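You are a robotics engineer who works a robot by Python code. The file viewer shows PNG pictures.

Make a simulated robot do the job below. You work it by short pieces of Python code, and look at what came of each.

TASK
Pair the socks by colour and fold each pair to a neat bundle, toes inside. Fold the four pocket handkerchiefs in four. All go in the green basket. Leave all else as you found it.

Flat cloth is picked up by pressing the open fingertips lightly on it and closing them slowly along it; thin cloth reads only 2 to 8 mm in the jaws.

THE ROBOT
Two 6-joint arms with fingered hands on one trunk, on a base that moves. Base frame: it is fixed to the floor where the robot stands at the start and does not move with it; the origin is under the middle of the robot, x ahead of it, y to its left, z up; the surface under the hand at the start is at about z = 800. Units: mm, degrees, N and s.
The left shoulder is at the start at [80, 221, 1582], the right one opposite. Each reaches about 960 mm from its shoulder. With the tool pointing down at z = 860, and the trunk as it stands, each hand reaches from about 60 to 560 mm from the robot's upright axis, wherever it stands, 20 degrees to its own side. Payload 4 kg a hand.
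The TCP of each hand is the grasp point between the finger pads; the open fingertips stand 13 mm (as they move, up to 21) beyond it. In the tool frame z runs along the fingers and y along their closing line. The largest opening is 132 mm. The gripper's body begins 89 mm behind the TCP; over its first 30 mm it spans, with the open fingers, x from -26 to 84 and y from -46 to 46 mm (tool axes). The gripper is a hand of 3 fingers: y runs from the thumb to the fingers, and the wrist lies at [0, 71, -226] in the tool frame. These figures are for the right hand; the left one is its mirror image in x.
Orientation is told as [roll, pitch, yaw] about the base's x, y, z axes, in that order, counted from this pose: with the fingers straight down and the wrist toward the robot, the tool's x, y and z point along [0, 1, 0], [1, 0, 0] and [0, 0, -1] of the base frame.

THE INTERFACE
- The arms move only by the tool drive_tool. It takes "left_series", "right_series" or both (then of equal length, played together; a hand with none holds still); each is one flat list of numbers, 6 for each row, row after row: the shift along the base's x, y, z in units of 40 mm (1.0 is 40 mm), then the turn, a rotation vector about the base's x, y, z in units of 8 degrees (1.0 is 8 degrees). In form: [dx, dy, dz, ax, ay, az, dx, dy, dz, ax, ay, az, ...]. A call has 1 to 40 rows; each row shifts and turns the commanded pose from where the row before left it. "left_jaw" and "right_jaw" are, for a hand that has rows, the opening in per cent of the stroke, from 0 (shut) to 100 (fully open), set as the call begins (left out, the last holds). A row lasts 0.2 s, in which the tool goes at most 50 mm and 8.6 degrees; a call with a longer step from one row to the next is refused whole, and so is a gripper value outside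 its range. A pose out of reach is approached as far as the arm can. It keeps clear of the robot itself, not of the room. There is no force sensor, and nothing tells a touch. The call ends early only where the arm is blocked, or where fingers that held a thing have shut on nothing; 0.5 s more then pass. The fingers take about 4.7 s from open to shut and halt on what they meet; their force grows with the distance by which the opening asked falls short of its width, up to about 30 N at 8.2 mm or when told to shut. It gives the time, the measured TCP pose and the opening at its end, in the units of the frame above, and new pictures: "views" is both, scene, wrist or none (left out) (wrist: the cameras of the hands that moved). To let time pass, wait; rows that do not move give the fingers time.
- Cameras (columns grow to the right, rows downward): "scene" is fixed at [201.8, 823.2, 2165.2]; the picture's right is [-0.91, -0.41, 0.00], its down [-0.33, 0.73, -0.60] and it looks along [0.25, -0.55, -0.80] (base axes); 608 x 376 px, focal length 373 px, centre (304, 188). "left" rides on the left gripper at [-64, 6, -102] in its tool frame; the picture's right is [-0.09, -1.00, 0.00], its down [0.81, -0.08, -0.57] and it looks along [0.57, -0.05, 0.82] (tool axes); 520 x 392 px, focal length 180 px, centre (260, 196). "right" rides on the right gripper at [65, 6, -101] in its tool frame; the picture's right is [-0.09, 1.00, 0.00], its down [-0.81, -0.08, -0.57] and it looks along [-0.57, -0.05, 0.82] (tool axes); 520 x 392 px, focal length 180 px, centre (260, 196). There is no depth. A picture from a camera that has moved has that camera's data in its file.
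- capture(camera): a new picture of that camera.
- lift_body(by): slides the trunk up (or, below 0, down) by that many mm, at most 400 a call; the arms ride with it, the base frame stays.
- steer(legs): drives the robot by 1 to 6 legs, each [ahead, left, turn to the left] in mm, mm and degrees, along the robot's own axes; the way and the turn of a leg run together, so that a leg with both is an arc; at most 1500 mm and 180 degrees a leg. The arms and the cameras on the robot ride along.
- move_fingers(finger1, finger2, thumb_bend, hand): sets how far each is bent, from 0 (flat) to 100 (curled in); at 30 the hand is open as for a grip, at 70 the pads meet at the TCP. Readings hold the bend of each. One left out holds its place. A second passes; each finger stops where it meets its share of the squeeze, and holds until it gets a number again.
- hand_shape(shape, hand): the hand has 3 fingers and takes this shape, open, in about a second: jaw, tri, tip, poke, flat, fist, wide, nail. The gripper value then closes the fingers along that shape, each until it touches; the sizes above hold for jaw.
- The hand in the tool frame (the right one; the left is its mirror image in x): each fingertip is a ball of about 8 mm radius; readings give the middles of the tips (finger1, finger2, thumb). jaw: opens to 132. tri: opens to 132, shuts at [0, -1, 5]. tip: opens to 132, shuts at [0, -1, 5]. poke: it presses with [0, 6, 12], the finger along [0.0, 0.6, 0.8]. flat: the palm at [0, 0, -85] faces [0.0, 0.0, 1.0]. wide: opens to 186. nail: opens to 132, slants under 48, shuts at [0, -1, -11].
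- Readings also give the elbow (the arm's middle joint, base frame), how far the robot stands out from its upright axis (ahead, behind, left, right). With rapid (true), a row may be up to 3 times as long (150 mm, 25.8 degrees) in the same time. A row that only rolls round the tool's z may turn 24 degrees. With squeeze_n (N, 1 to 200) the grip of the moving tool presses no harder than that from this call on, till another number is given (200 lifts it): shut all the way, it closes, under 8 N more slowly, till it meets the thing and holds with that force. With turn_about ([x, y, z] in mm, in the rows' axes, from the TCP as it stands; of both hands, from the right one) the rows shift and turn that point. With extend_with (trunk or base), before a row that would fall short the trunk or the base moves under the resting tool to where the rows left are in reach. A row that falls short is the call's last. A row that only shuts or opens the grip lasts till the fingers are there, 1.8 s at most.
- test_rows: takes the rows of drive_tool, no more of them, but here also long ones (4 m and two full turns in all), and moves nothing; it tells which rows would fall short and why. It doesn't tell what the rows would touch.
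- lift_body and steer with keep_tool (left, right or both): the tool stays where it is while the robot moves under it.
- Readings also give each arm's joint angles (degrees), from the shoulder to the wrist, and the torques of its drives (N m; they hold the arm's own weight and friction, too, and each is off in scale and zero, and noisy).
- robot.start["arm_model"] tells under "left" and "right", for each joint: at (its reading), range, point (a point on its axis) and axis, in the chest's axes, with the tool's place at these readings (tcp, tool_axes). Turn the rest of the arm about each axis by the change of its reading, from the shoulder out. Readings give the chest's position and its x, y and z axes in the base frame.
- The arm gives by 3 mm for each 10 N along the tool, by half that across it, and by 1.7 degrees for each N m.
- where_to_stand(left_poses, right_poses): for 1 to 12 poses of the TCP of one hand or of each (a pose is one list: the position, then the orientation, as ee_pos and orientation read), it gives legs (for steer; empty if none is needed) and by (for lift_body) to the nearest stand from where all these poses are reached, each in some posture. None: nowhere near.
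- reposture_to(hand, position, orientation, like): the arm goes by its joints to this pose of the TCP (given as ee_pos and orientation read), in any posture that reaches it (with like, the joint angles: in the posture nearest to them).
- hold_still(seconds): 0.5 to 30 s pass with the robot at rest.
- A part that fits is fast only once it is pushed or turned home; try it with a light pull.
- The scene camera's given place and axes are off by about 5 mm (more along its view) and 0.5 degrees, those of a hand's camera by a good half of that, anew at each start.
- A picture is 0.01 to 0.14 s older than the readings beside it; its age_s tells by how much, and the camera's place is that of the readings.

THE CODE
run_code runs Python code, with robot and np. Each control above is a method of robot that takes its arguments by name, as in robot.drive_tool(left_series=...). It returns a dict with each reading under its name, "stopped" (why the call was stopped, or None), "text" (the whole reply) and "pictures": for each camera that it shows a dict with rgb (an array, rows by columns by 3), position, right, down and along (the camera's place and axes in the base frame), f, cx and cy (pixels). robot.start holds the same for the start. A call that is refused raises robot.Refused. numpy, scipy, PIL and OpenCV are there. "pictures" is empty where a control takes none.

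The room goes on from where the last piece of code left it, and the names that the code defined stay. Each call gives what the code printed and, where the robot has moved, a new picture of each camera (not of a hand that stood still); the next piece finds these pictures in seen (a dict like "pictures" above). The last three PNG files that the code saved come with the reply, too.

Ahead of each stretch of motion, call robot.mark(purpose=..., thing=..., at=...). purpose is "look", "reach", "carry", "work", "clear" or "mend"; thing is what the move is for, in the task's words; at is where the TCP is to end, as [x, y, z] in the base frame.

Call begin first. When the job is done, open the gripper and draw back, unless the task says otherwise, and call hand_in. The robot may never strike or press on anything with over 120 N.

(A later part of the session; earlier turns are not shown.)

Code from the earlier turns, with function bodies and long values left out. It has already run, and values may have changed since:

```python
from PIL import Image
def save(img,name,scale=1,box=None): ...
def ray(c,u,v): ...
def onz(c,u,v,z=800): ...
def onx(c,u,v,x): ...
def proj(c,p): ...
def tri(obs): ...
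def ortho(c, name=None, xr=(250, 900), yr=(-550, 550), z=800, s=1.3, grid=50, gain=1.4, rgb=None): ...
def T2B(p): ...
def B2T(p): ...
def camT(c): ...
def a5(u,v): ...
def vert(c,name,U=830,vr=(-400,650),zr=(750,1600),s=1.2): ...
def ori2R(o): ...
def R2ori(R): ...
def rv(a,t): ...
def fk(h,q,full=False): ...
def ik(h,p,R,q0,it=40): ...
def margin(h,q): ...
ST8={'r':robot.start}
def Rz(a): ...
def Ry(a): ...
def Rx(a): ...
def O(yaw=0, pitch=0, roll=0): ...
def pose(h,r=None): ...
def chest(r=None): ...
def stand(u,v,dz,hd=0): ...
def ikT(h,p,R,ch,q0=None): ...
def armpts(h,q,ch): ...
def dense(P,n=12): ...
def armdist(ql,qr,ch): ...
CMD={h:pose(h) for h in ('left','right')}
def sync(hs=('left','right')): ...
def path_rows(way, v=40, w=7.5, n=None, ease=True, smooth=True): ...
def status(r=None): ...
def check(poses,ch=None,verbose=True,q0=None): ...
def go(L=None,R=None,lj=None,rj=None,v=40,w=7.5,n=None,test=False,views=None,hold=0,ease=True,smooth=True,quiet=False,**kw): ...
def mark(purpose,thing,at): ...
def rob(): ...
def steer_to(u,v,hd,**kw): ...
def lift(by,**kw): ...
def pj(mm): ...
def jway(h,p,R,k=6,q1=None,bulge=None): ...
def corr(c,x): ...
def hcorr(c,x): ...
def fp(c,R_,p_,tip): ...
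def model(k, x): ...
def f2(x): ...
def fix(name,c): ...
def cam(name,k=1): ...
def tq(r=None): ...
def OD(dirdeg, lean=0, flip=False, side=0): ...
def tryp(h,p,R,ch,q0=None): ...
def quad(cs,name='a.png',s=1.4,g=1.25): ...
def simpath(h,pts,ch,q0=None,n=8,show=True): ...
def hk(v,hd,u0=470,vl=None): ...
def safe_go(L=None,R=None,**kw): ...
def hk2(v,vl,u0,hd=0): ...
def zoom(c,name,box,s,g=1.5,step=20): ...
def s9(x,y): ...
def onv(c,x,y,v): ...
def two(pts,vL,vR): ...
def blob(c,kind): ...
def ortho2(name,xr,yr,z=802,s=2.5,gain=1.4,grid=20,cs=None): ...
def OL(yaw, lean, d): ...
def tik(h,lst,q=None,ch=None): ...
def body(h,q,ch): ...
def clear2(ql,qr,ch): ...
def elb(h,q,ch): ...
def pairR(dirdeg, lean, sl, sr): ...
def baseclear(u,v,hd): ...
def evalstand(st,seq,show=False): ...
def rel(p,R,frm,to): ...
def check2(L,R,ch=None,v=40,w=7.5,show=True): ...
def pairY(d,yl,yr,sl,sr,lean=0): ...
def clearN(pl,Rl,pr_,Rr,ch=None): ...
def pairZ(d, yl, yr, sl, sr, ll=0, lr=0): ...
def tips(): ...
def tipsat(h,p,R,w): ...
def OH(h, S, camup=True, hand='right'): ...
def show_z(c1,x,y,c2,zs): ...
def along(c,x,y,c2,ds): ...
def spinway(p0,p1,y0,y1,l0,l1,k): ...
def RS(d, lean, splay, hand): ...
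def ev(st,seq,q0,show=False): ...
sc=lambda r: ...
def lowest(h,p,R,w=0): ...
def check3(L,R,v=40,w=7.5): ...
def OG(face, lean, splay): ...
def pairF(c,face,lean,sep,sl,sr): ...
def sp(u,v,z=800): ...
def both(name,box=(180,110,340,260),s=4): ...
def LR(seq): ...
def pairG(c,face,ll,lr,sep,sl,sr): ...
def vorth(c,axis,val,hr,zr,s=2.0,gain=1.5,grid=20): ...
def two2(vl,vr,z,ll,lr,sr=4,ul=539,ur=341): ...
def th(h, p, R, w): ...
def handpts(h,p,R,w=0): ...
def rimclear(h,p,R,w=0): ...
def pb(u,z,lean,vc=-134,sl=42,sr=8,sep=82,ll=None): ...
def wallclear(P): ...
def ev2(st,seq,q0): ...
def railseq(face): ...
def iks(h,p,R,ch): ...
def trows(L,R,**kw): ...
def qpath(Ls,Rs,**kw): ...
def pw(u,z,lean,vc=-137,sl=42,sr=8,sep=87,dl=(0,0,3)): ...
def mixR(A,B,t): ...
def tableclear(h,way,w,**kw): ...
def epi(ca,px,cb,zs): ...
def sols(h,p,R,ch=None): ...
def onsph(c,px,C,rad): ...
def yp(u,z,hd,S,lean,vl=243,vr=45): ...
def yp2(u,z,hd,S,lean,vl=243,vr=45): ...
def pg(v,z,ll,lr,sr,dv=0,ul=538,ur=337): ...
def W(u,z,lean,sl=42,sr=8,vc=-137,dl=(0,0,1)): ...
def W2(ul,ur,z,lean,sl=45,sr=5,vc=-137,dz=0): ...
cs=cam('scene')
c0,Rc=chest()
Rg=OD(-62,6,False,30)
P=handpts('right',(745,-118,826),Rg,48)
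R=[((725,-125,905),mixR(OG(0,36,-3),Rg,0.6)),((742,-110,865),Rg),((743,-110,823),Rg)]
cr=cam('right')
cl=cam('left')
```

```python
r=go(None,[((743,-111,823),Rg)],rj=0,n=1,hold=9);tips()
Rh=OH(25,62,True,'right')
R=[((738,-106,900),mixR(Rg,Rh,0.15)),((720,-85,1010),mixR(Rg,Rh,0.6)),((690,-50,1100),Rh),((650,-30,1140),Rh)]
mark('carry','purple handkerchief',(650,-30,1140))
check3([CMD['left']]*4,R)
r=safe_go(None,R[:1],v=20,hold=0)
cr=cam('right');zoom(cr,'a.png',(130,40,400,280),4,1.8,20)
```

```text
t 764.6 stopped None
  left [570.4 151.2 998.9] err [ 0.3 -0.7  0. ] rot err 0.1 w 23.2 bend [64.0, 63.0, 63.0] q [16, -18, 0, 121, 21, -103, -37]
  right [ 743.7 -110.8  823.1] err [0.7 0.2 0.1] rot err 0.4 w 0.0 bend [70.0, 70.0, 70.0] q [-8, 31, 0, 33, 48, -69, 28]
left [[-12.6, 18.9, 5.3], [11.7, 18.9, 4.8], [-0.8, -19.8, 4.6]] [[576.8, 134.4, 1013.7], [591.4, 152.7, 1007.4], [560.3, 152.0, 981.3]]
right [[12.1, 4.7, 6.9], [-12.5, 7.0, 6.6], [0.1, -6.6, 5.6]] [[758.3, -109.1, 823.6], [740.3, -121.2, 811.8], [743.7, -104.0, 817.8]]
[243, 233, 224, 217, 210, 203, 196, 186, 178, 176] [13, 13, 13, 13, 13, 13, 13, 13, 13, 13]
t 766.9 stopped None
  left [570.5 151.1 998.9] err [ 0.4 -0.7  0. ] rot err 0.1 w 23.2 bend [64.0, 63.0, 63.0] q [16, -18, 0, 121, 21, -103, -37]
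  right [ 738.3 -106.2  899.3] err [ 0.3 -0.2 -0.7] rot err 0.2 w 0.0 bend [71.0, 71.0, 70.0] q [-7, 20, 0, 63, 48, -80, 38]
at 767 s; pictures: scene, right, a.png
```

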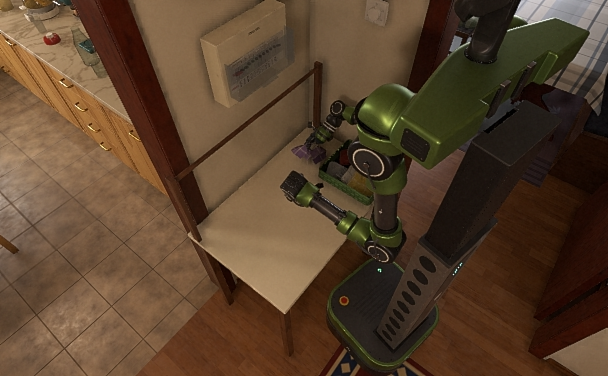

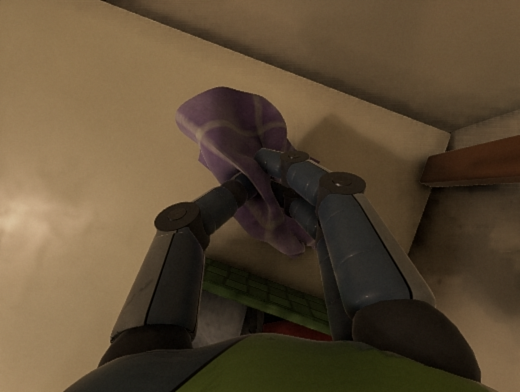

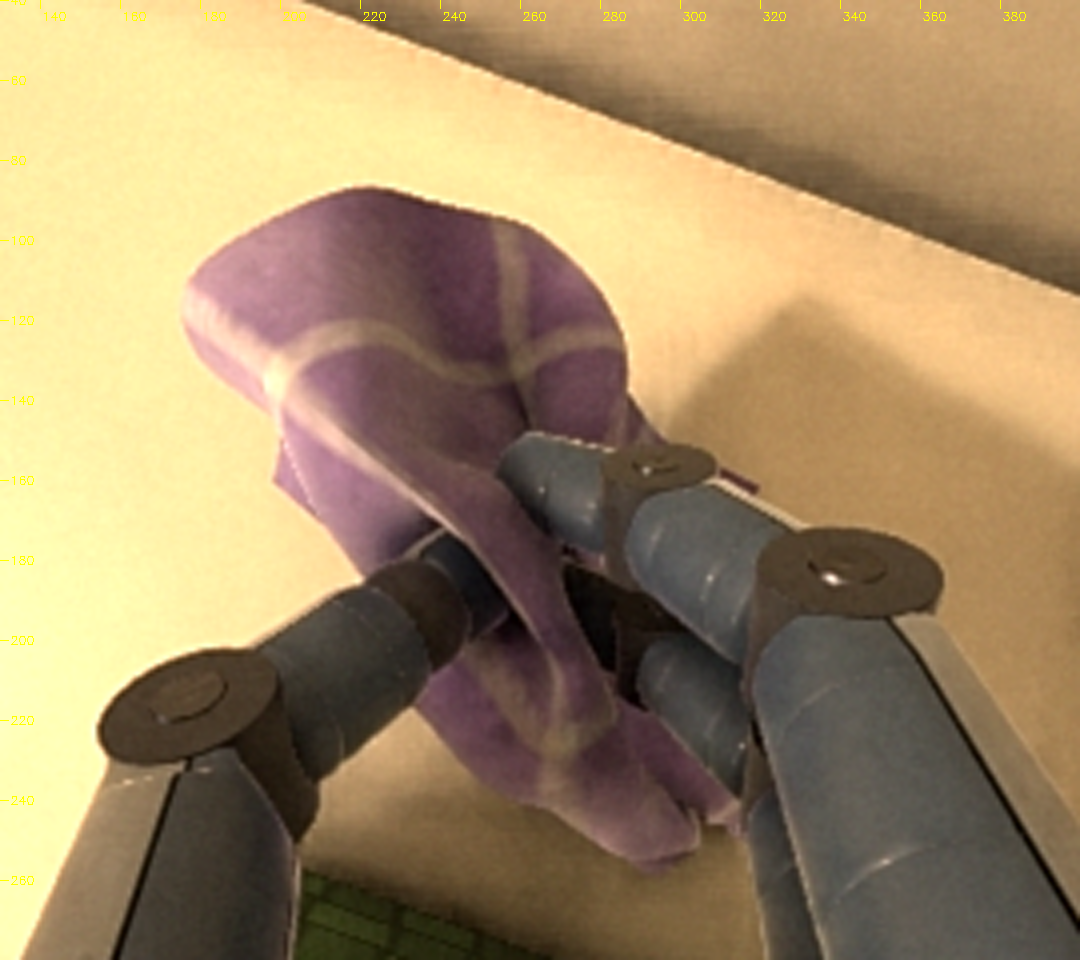

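```python
for hd in(-75,-55,-35,-15):
    for p in [(560,80,960),(640,-20,930)]:
        s=sols('left',p,OH(hd,78,True,'left'));print(hd,p,[(np.round(q).astype(int).tolist(),round(margin('left',q))) for q in s])
Rl=OH(-50,76,True,'left')
L=[((575,140,995),mixR(CMD['left'][1],Rl,0.35)),((572,115,985),mixR(CMD['left'][1],Rl,0.7)),((560,85,975),Rl)]
check3(L,R[1:]);go(L,R[1:],test=True);
```

```text
-75 (560, 80, 960) []
-75 (640, -20, 930) [([3, 13, 0, 53, 74, -101, -19], 14)]
-55 (560, 80, 960) [([17, -16, 0, 90, 78, -98, -10], 17)]
-55 (640, -20, 930) [([-1, 0, 0, 70, 84, -80, -12], 35)]
-35 (560, 80, 960) [([8, -26, 0, 97, 87, -70, -10], 40)]
-35 (640, -20, 930) [([-11, -9, 0, 79, 94, -52, -11], 57)]
-15 (560, 80, 960) [([-17, -31, 0, 99, 112, -28, -22], 35)]
-15 (640, -20, 930) [([-28, -11, 0, 81, 125, -19, -32], 39)]
[223, 213, 204, 195, 186, 179, 174, 172, 171, 171, 171] [12, 10, 9, 9, 9, 10, 12, 14, 17, 20, 22]
check rows 11 err {'left': np.float64(0.0), 'right': np.float64(0.1)} margin {'left': 9, 'right': 30} armdist 220 {'left': [17, -19, 0, 97, 78, -93, -5], 'right': [-8, -2, 0, 117, 64, -84, 49]}
every row is in reach
left fingertips at the last pose, as now bent (base frame): [[584.0, -50.0, 986.0], [581.0, -45.0, 962.0], [547.0, -64.0, 974.0]]
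right fingertips at the last pose, as now bent (base frame): [[636.0, -185.0, 1147.0], [625.0, -188.0, 1126.0], [627.0, -178.0, 1137.0]]
at 767 s; pictures: scene
```

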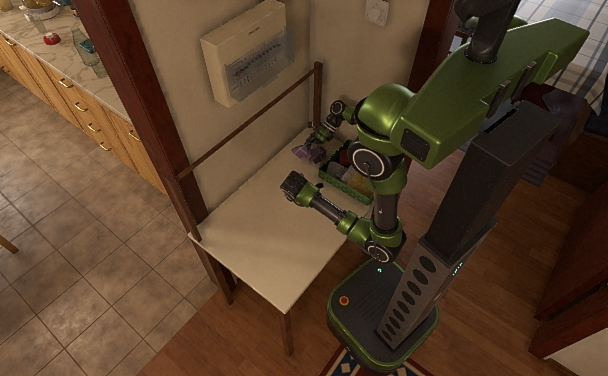

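```python
r=safe_go(L,R[1:],lj=30,v=30,hold=3)
cl=cam('left');cr=cam('right');cs=cam('scene')
Image.fromarray(np.concatenate([np.clip(cl['rgb']*1.4,0,255).astype(np.uint8),np.clip(cr['rgb']*1.4,0,255).astype(np.uint8)],1)).resize((1820,686),Image.LANCZOS).save('a.png')
zoom(cl,'b.png',(160,0,380,260),4,1.8)
zoom(cs,'c.png',(280,100,370,190),10,1.6,10);A0=cl
```

```text
t 770.9 stopped None
  left [560.   84.  975.3] err [ 0.  -1.   0.3] rot err 0.1 w 39.9 bend [58.0, 58.0, 58.0] q [20, -19, 0, 96, 78, -96, -6]
  right [ 649.9  -30.8 1139.8] err [-0.1 -0.8 -0.2] rot err 0.2 w 0.0 bend [71.0, 71.0, 70.0] q [-11, -2, 0, 117, 62, -82, 50]
at 771 s; pictures: scene, right, left, a.png, b.png, c.png
```

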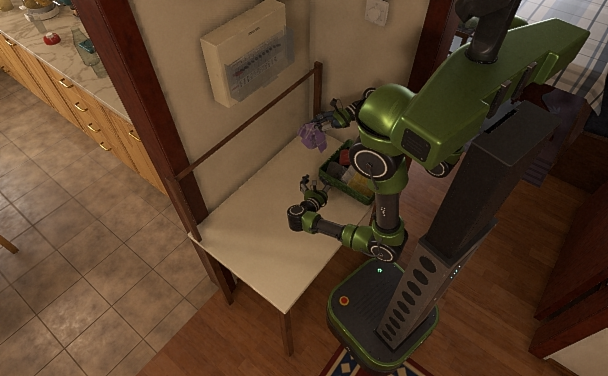

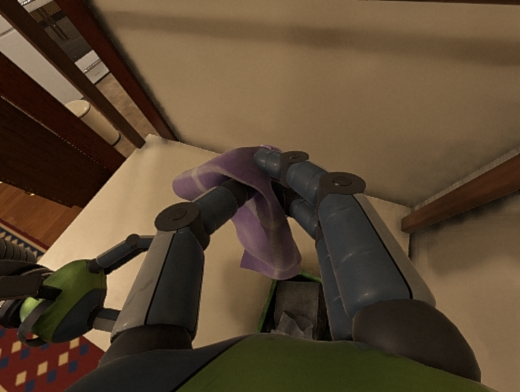

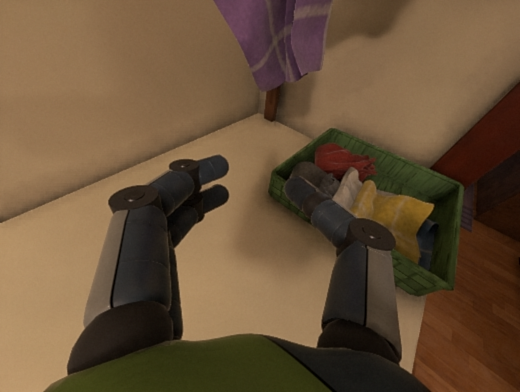

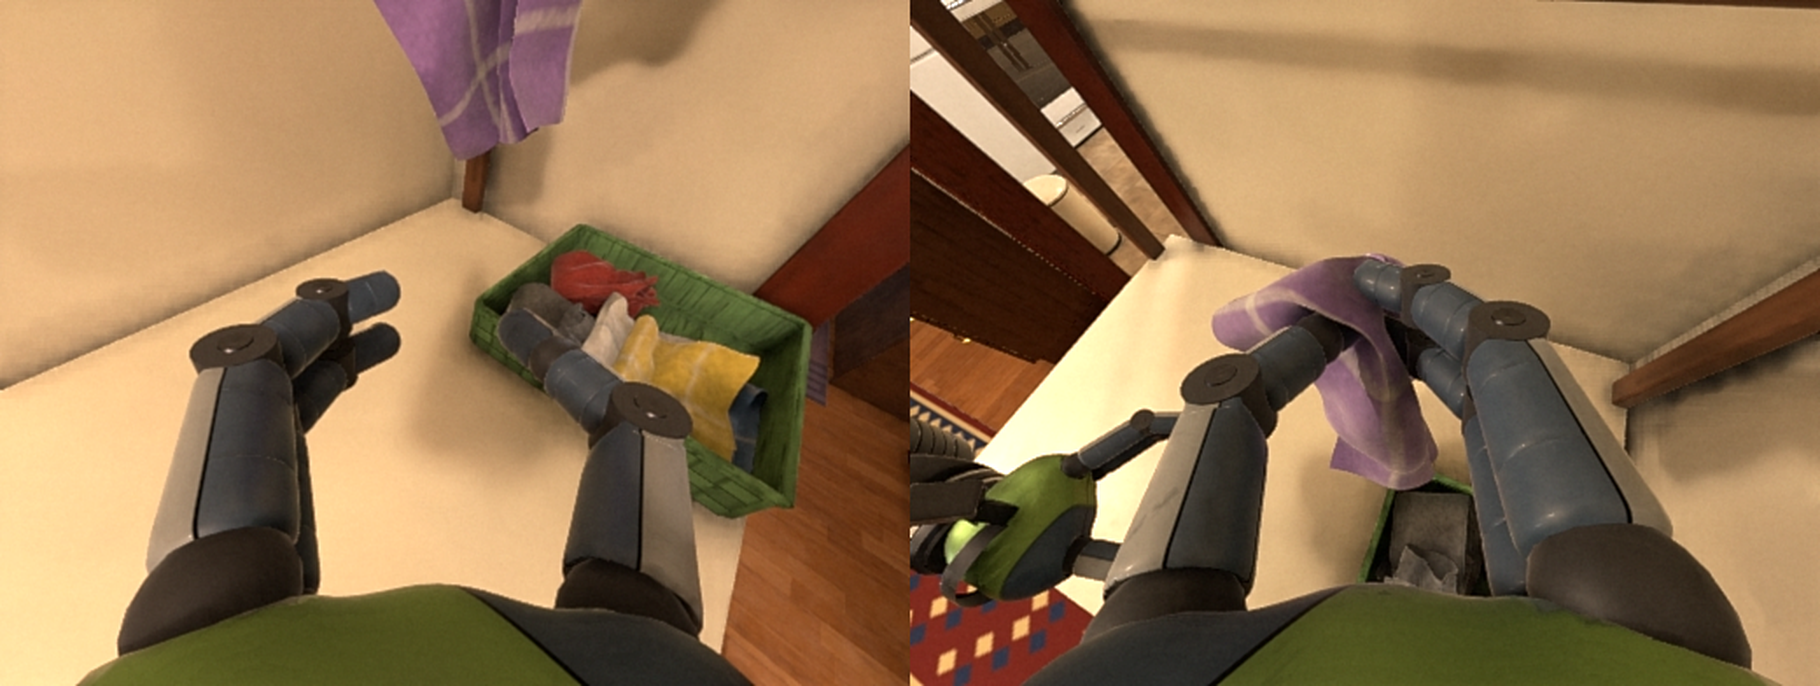

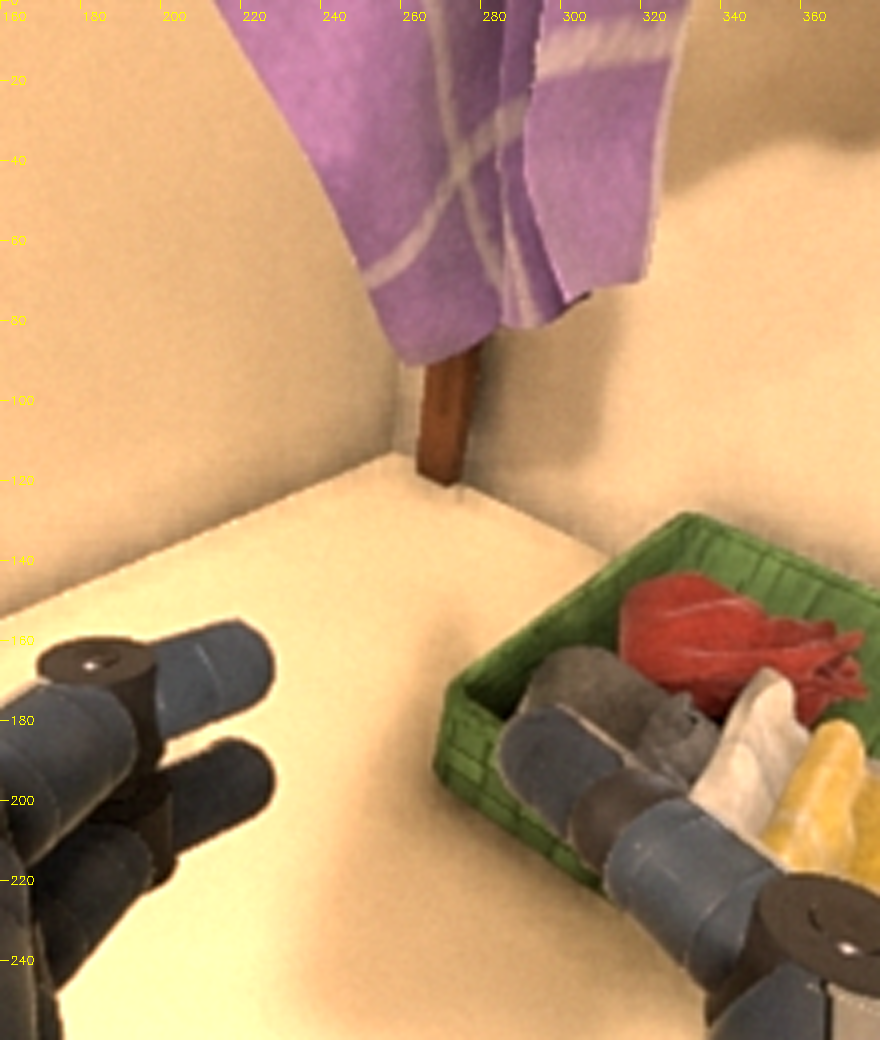

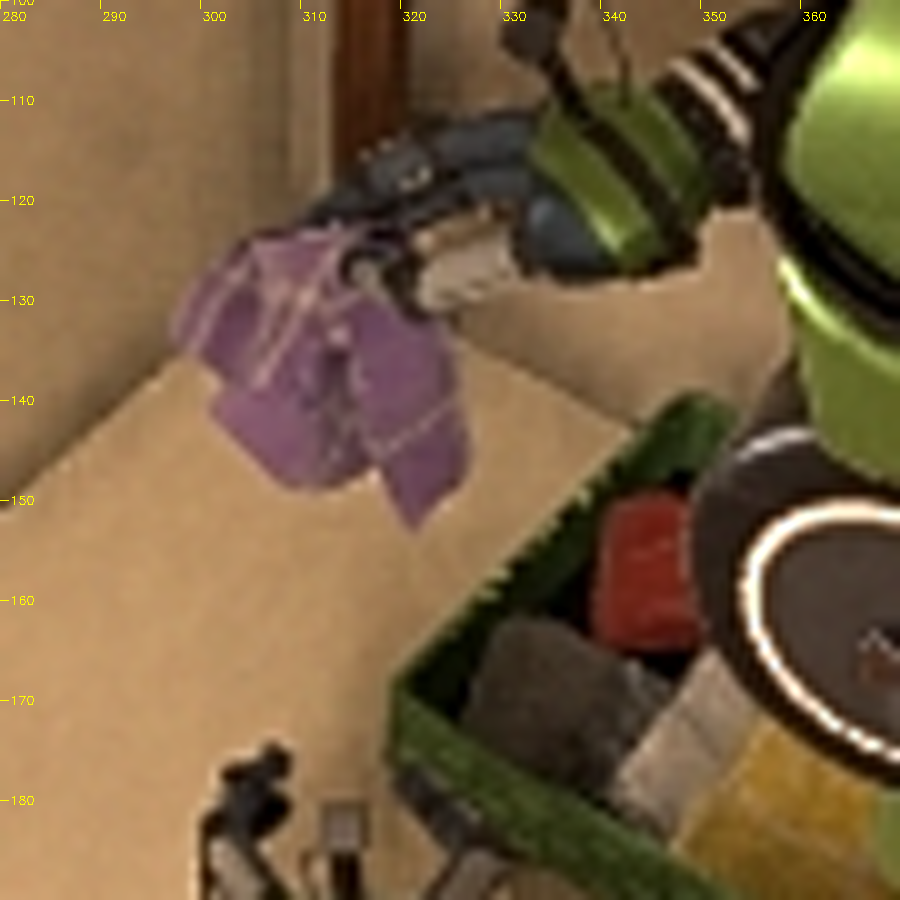

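```python
cs=cam('scene',4);cl=cam('left',3);cr=cam('right',3);A0=cl
print('a',tri([(cl,301,75),(cs,321.5,153),(cr,240,266.5)]))
print('a2',tri([(cs,321.5,153),(cr,240,266.5)]))
print('b',tri([(cl,262,91),(cs,311,149)]))
print('c',tri([(cl,321,70),(cs,326.5,147)]))
print('x',tri([(cl,275,43),(cs,313,141)]))
zoom(cl,'b.png',(200,0,350,110),8,1.8,10)
zoom(cr,'a.png',(160,130,320,290),6,1.8,10)
zoom(cs,'c.png',(290,115,340,160),20,1.7,5)
```

```text
a (array([ 598.24380067,  -14.19474015, 1018.82505657]), [np.float64(0.9494052536935563), np.float64(1.1415262608540455), np.float64(0.6675009033884861)])
a2 (array([ 598.04475509,  -13.98938398, 1020.83399332]), [np.float64(0.06461220172661325), np.float64(0.06461220172668285)])
b (array([665.43485202, -38.09552373, 980.2593599 ]), [np.float64(3.927259450110237), np.float64(3.927259450110345)])
c (array([ 602.89197802,  -58.72924572, 1015.1390857 ]), [np.float64(1.7152700319362892), np.float64(1.7152700319363186)])
x (array([ 659.11044445,  -43.93088455, 1028.05167494]), [np.float64(4.622044574925798), np.float64(4.622044574925892)])
at 771 s; pictures: b.png, a.png, c.png
```

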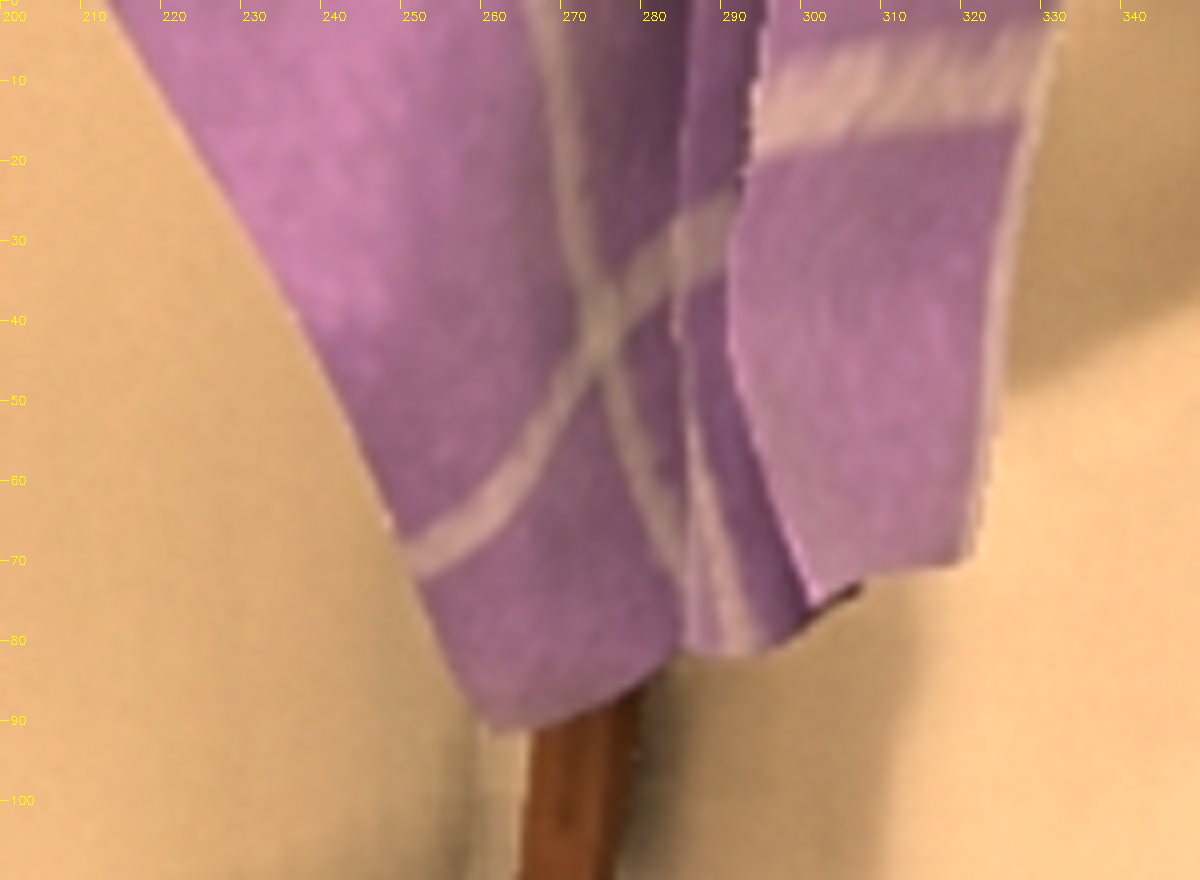

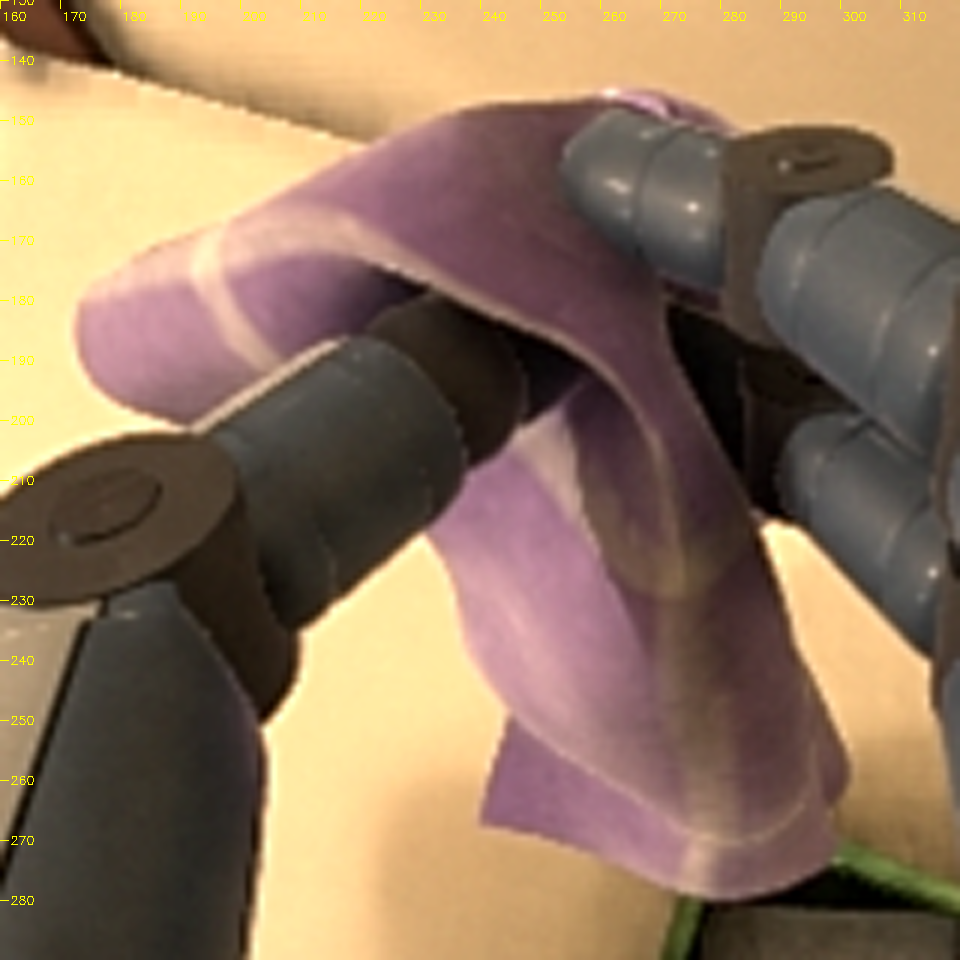

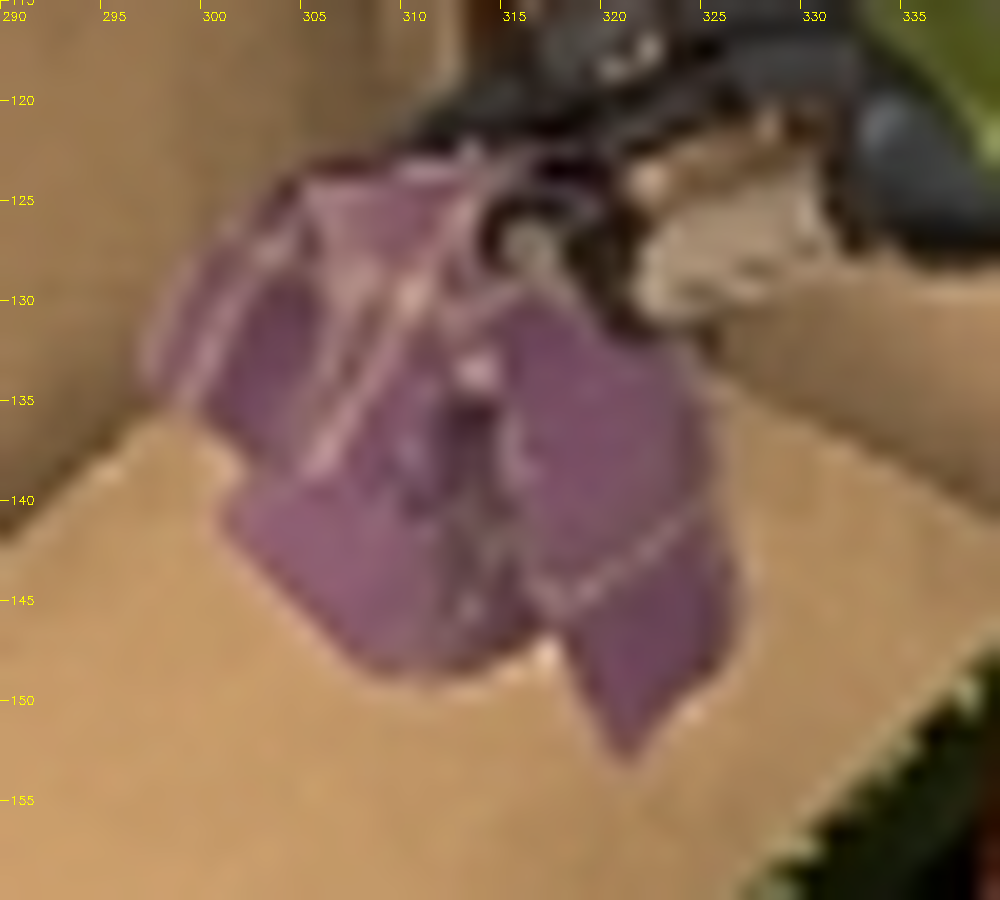

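```python
print('line@edge',tri([(cl,294.5,14),(cs,318,145.3)]))
print('edge bend',tri([(cl,291,38),(cs,319,148.5),(cr,244.5,249)]))
for hd in(-80,-72,-65,-55):
    for S in (78,):
        R_=OH(hd,S,True,'left')
        for p in [np.array((600,-26,1031.))-R_[:,2]*55,(600,-26,1031)]:
            s=sols('left',p,R_);print(hd,np.round(p),[(np.round(q).astype(int).tolist(),round(margin('left',q)),round(clear2(q,np.array(ST8['r']['right_joint angles'],float),chest()))) for q in s])
```

```text
line@edge (array([ 616.36259802,  -14.33542027, 1054.22027889]), [np.float64(0.7421566459187369), np.float64(0.7421566459186196)])
edge bend (array([ 614.43387111,  -14.71159351, 1039.07948629]), [np.float64(1.3004297548491643), np.float64(2.717598051578094), np.float64(1.7683695455259794)])
-80 [ 591.   27. 1042.] []
-80 [ 600  -26 1031] [([1, 4, 0, 83, 79, -109, 1], 6, 33)]
-72 [ 583.   25. 1042.] [([9, -5, 0, 95, 80, -109, 4], 6, 77)]
-72 [ 600  -26 1031] [([1, -1, 0, 89, 80, -101, 3], 14, 35)]
-65 [ 577.   23. 1042.] [([7, -10, 0, 100, 80, -101, 5], 14, 78)]
-65 [ 600  -26 1031] [([0, -6, 0, 93, 80, -93, 4], 22, 38)]
-55 [ 569.   18. 1042.] [([4, -17, 0, 105, 81, -87, 6], 28, 80)]
-55 [ 600  -26 1031] [([-4, -11, 0, 98, 81, -80, 6], 35, 40)]
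at 771 s; pictures: none, as the robot has not moved
```

```python
Ra_=OH(-68,80,True,'left')
tgt=np.array([606,-24,1031.])
pre=tgt-Ra_[:,2]*42
mark('reach','purple handkerchief',tgt)
L=[((572,50,1015),mixR(Rl,Ra_,0.7)),(pre,Ra_)]
check3(L,[CMD['right']]*2)
r=safe_go(L,None,lj=27,v=24,hold=1)
cl=cam('left');cr=cam('right');cs=cam('scene')
zoom(cl,'b.png',(160,0,380,240),4,1.8)
zoom(cr,'a.png',(160,130,320,330),5,1.8,10)
zoom(cs,'c.png',(290,115,340,175),15,1.7,5);A1=cl
print(proj(cl,np.array([598,-14,1019.])),proj(cl,tgt))
```

```text
[157, 127, 96, 81] [19, 14, 12, 12]
t 773.0 stopped None
  left [ 590.1   12.9 1039.3] err [-0.4 -1.4  1. ] rot err 0.1 w 35.0 bend [59.0, 59.0, 59.0] q [9, -6, 0, 94, 82, -105, 1]
  right [ 649.4  -30.5 1139.9] err [-0.6 -0.5 -0.1] rot err 0.2 w 0.0 bend [71.0, 71.0, 70.0] q [-11, -2, 0, 117, 62, -82, 50]
(array([257.51758194, 181.89980975]), np.float64(159.01817860031738)) (array([254.82032788, 162.20406701]), np.float64(158.9483479087977))
at 773 s; pictures: scene, left, b.png, a.png, c.png
```

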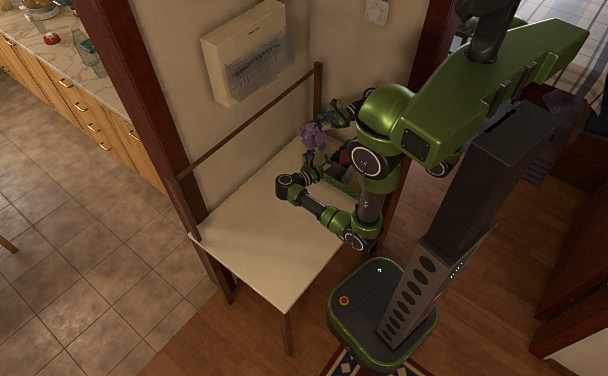

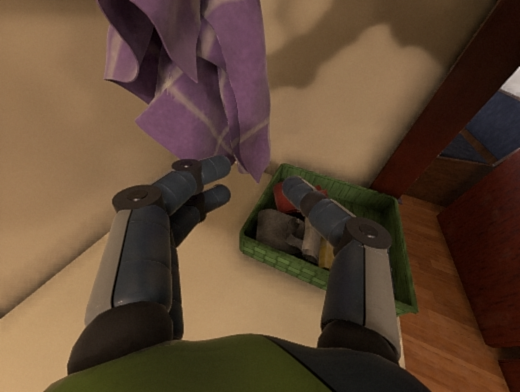

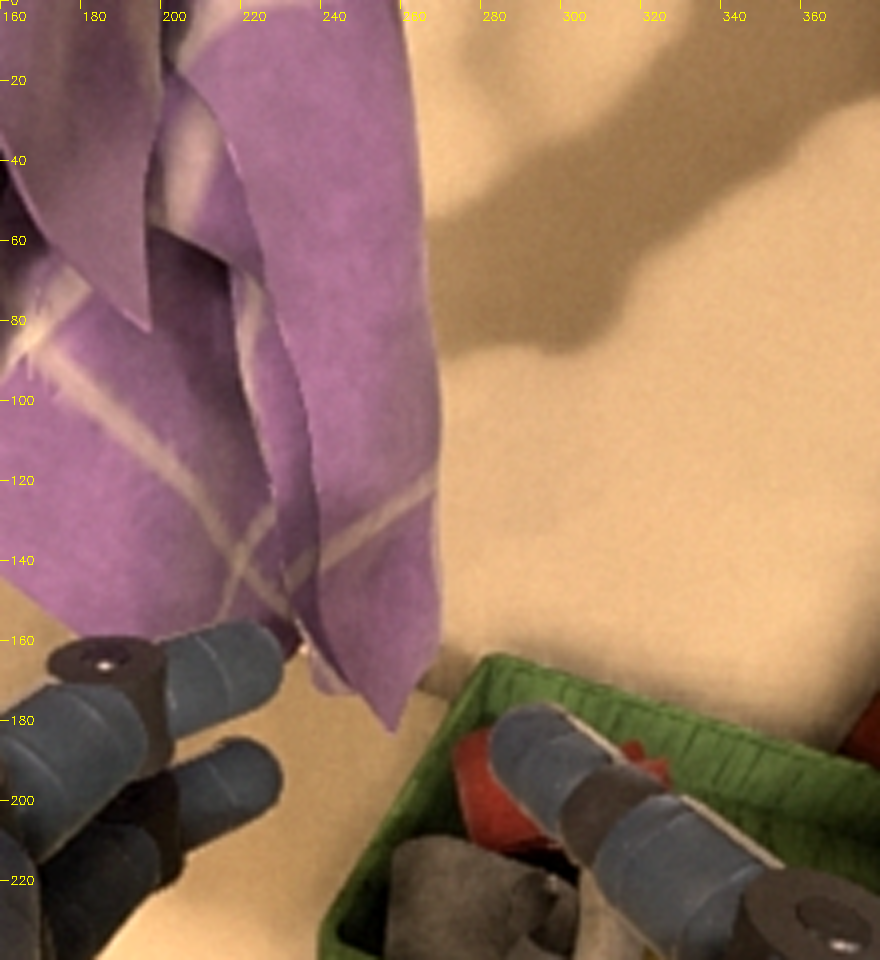

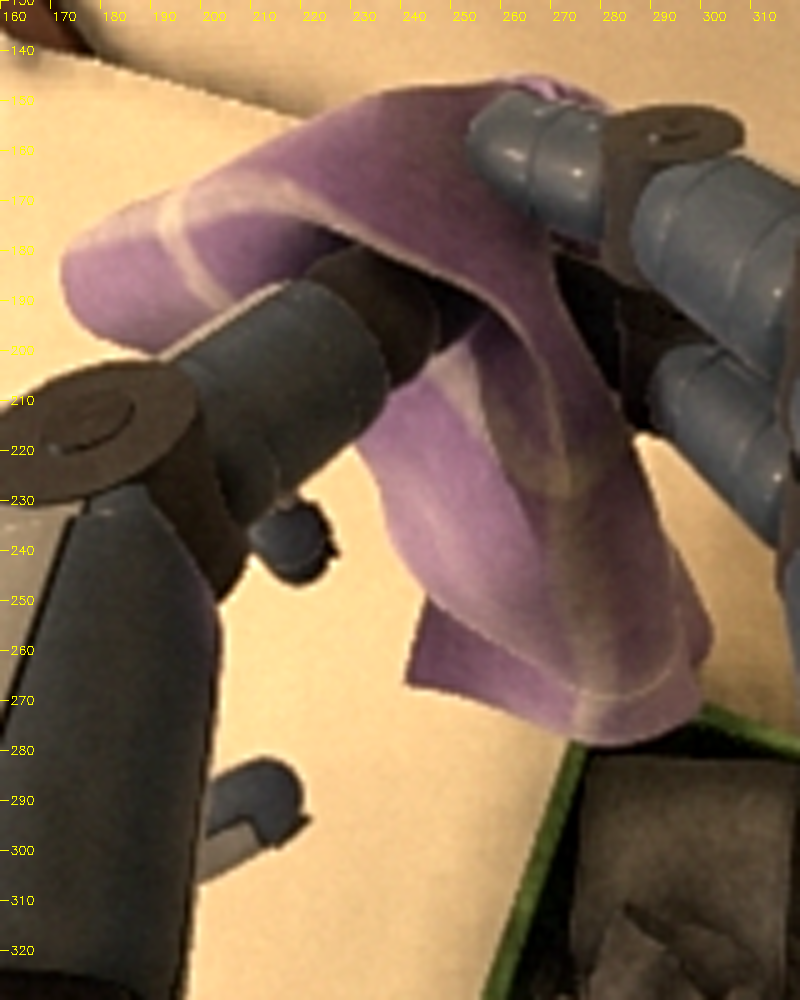

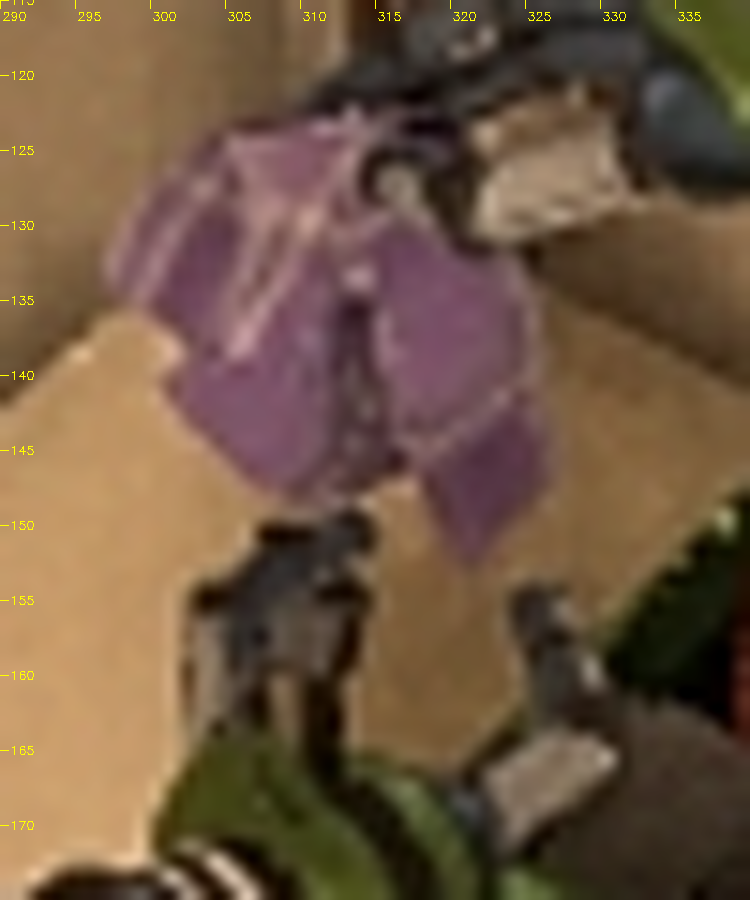

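```python
r=safe_go([((606,-23,1032),Ra_)],None,n=4,hold=0,quiet=True)
r=go([((606,-23,1032),Ra_)],None,lj=0,n=1,hold=7)
cl=cam('left');cr=cam('right');cs=cam('scene')
zoom(cl,'b.png',(160,40,380,260),4,1.8)
zoom(cr,'a.png',(160,130,320,330),5,1.8,10);tips()
```

```text
t 778.0 stopped None
  left [ 605.8  -24.5 1032.9] err [-0.2 -1.5  0.9] rot err 0.1 w 0.0 bend [72.0, 73.0, 71.0] q [3, -3, 0, 89, 82, -99, 1]
  right [ 649.5  -30.6 1139.7] err [-0.5 -0.6 -0.3] rot err 0.2 w 0.0 bend [71.0, 71.0, 70.0] q [-11, -2, 0, 117, 62, -82, 50]
left [[-11.7, 2.2, 4.6], [12.1, 0.0, 3.7], [-0.3, -3.9, 3.3]] [[610.3, -29.8, 1043.6], [606.4, -25.9, 1020.3], [603.5, -29.0, 1032.6]]
right [[11.5, 2.3, 6.1], [-11.8, 4.9, 6.0], [-0.2, -4.9, 3.3]] [[660.3, -28.2, 1147.0], [651.4, -35.1, 1126.4], [650.0, -25.0, 1138.0]]
at 778 s; pictures: scene, left, b.png, a.png
```

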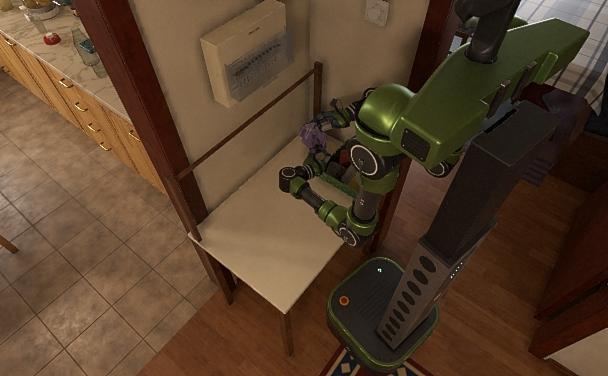

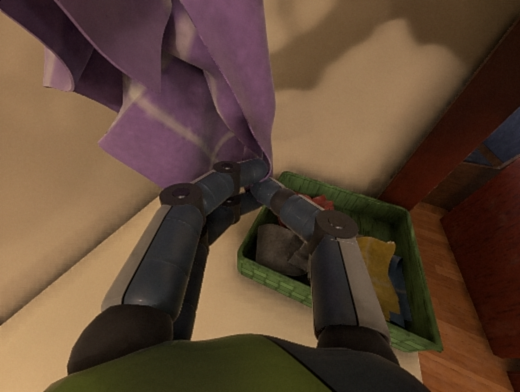

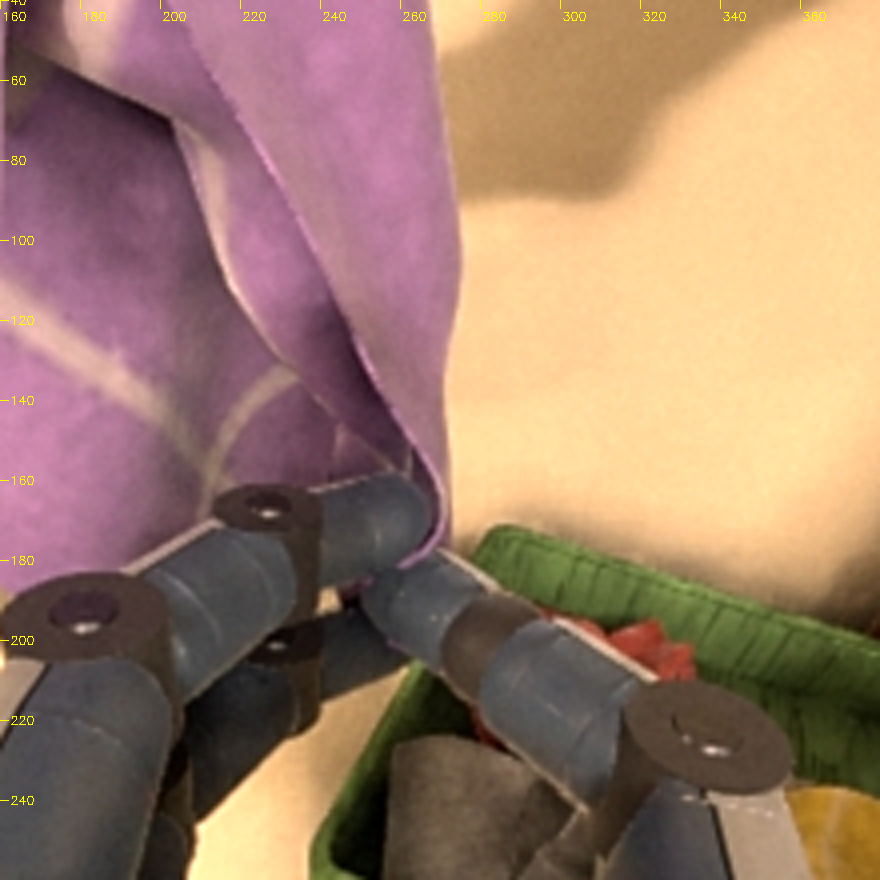

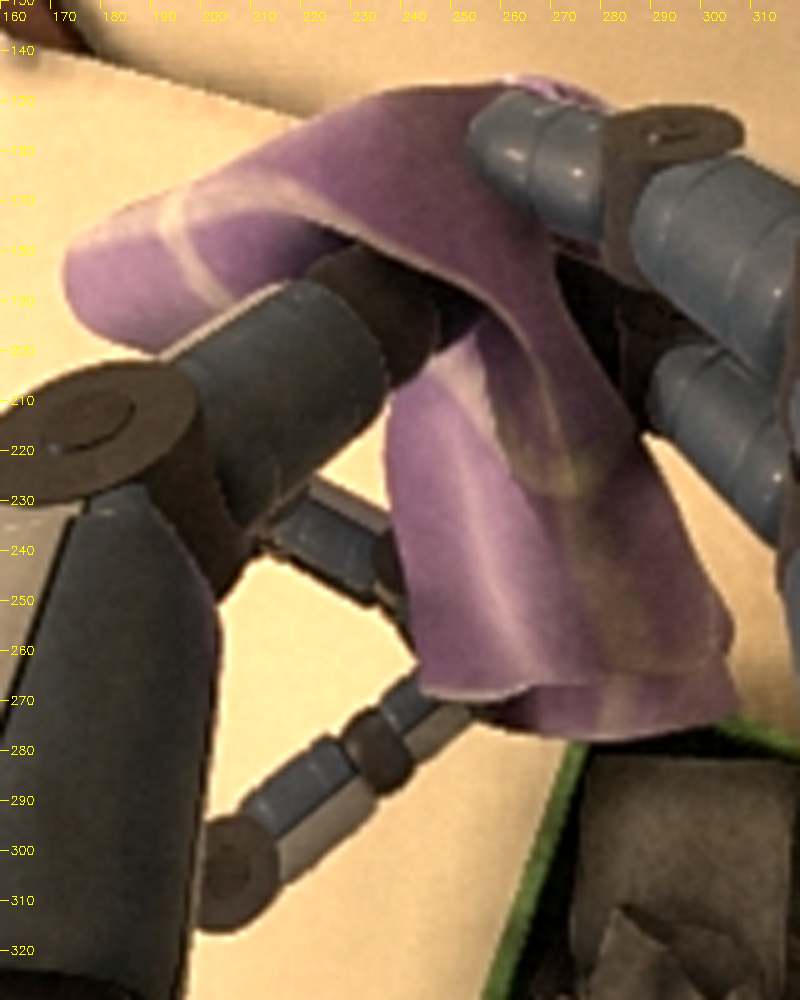

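```python
RLn=OG(-12,62,-12)
Rh2=OH(32,66,True,'right')
L=[((603,25,1060),mixR(Ra_,RLn,0.25)),((603,95,1115),mixR(Ra_,RLn,0.65)),((605,150,1165),RLn)]
R=[((648,-25,1145),mixR(Rh,Rh2,0.3)),((642,15,1140),mixR(Rh,Rh2,0.7)),((635,58,1128),Rh2)]
rows,poses=path_rows({'left':L,'right':R},30,7.5)
print([round(np.linalg.norm(a[0]-b[0])) for a,b in zip(poses['left'],poses['right'])])
check3(L,R,30);go(L,R,v=30,test=True);
```

```text
[115, 112, 109, 106, 102, 97, 93, 92, 93, 96, 101, 104]
[54, 60, 66, 61, 54, 47, 41, 38, 37, 38, 43, 46] [18, 16, 15, 13, 11, 10, 8, 7, 6, 6, 2, 1]
check rows 12 err {'left': np.float64(0.0), 'right': np.float64(0.2)} margin {'left': 1, 'right': 30} armdist 92 {'left': [-1, -15, 0, 146, 9, -109, -4], 'right': [-19, -3, 0, 114, 65, -77, 43]}
every row is in reach
left fingertips at the last pose, as now bent (base frame): [[620.0, -11.0, 1166.0], [633.0, 9.0, 1163.0], [623.0, 1.0, 1161.0]]
right fingertips at the last pose, as now bent (base frame): [[641.0, -94.0, 1136.0], [633.0, -99.0, 1114.0], [632.0, -89.0, 1126.0]]
at 778 s; pictures: scene
```

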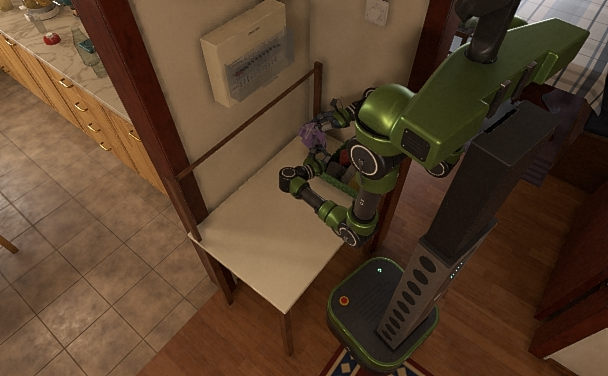

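```python
RLn=OG(-12,65,-12)
L=[((612,22,1058),mixR(Ra_,RLn,0.25)),((628,90,1108),mixR(Ra_,RLn,0.65)),((640,146,1152),RLn)]
R=[((654,-27,1143),mixR(Rh,Rh2,0.3)),((660,8,1135),mixR(Rh,Rh2,0.7)),((665,48,1118),Rh2)]
rows,poses=path_rows({'left':L,'right':R},30,7.5)
print([round(np.linalg.norm(a[0]-b[0])) for a,b in zip(poses['left'],poses['right'])]);check3(L,R,30)
mark('carry','purple handkerchief',(640,146,1152))
r=safe_go(L,R,v=30)
cl=cam('left');cr=cam('right');cs=cam('scene')
Image.fromarray(np.concatenate([np.clip(cl['rgb']*1.4,0,255).astype(np.uint8),np.clip(cr['rgb']*1.4,0,255).astype(np.uint8)],1)).resize((1820,686),Image.LANCZOS).save('a.png')
zoom(cs,'c.png',(250,105,340,185),11,1.6,10)
```

```text
[114, 110, 107, 105, 100, 96, 93, 92, 94, 98, 103, 107]
[54, 59, 64, 61, 55, 49, 43, 41, 41, 44, 48, 51] [18, 17, 16, 14, 13, 12, 11, 11, 11, 11, 8, 7]
t 781.7 stopped None
  left [ 639.7  144.5 1152.1] err [-0.3 -1.5  0.1] rot err 0.1 w 0.0 bend [72.0, 73.0, 72.0] q [4, -14, 0, 140, 11, -102, -9]
  right [ 665.    47.3 1117.5] err [ 0.  -0.7 -0.5] rot err 0.1 w 0.0 bend [71.0, 71.0, 70.0] q [-19, 2, 0, 107, 64, -76, 42]
at 782 s; pictures: scene, right, left, a.png, c.png
```

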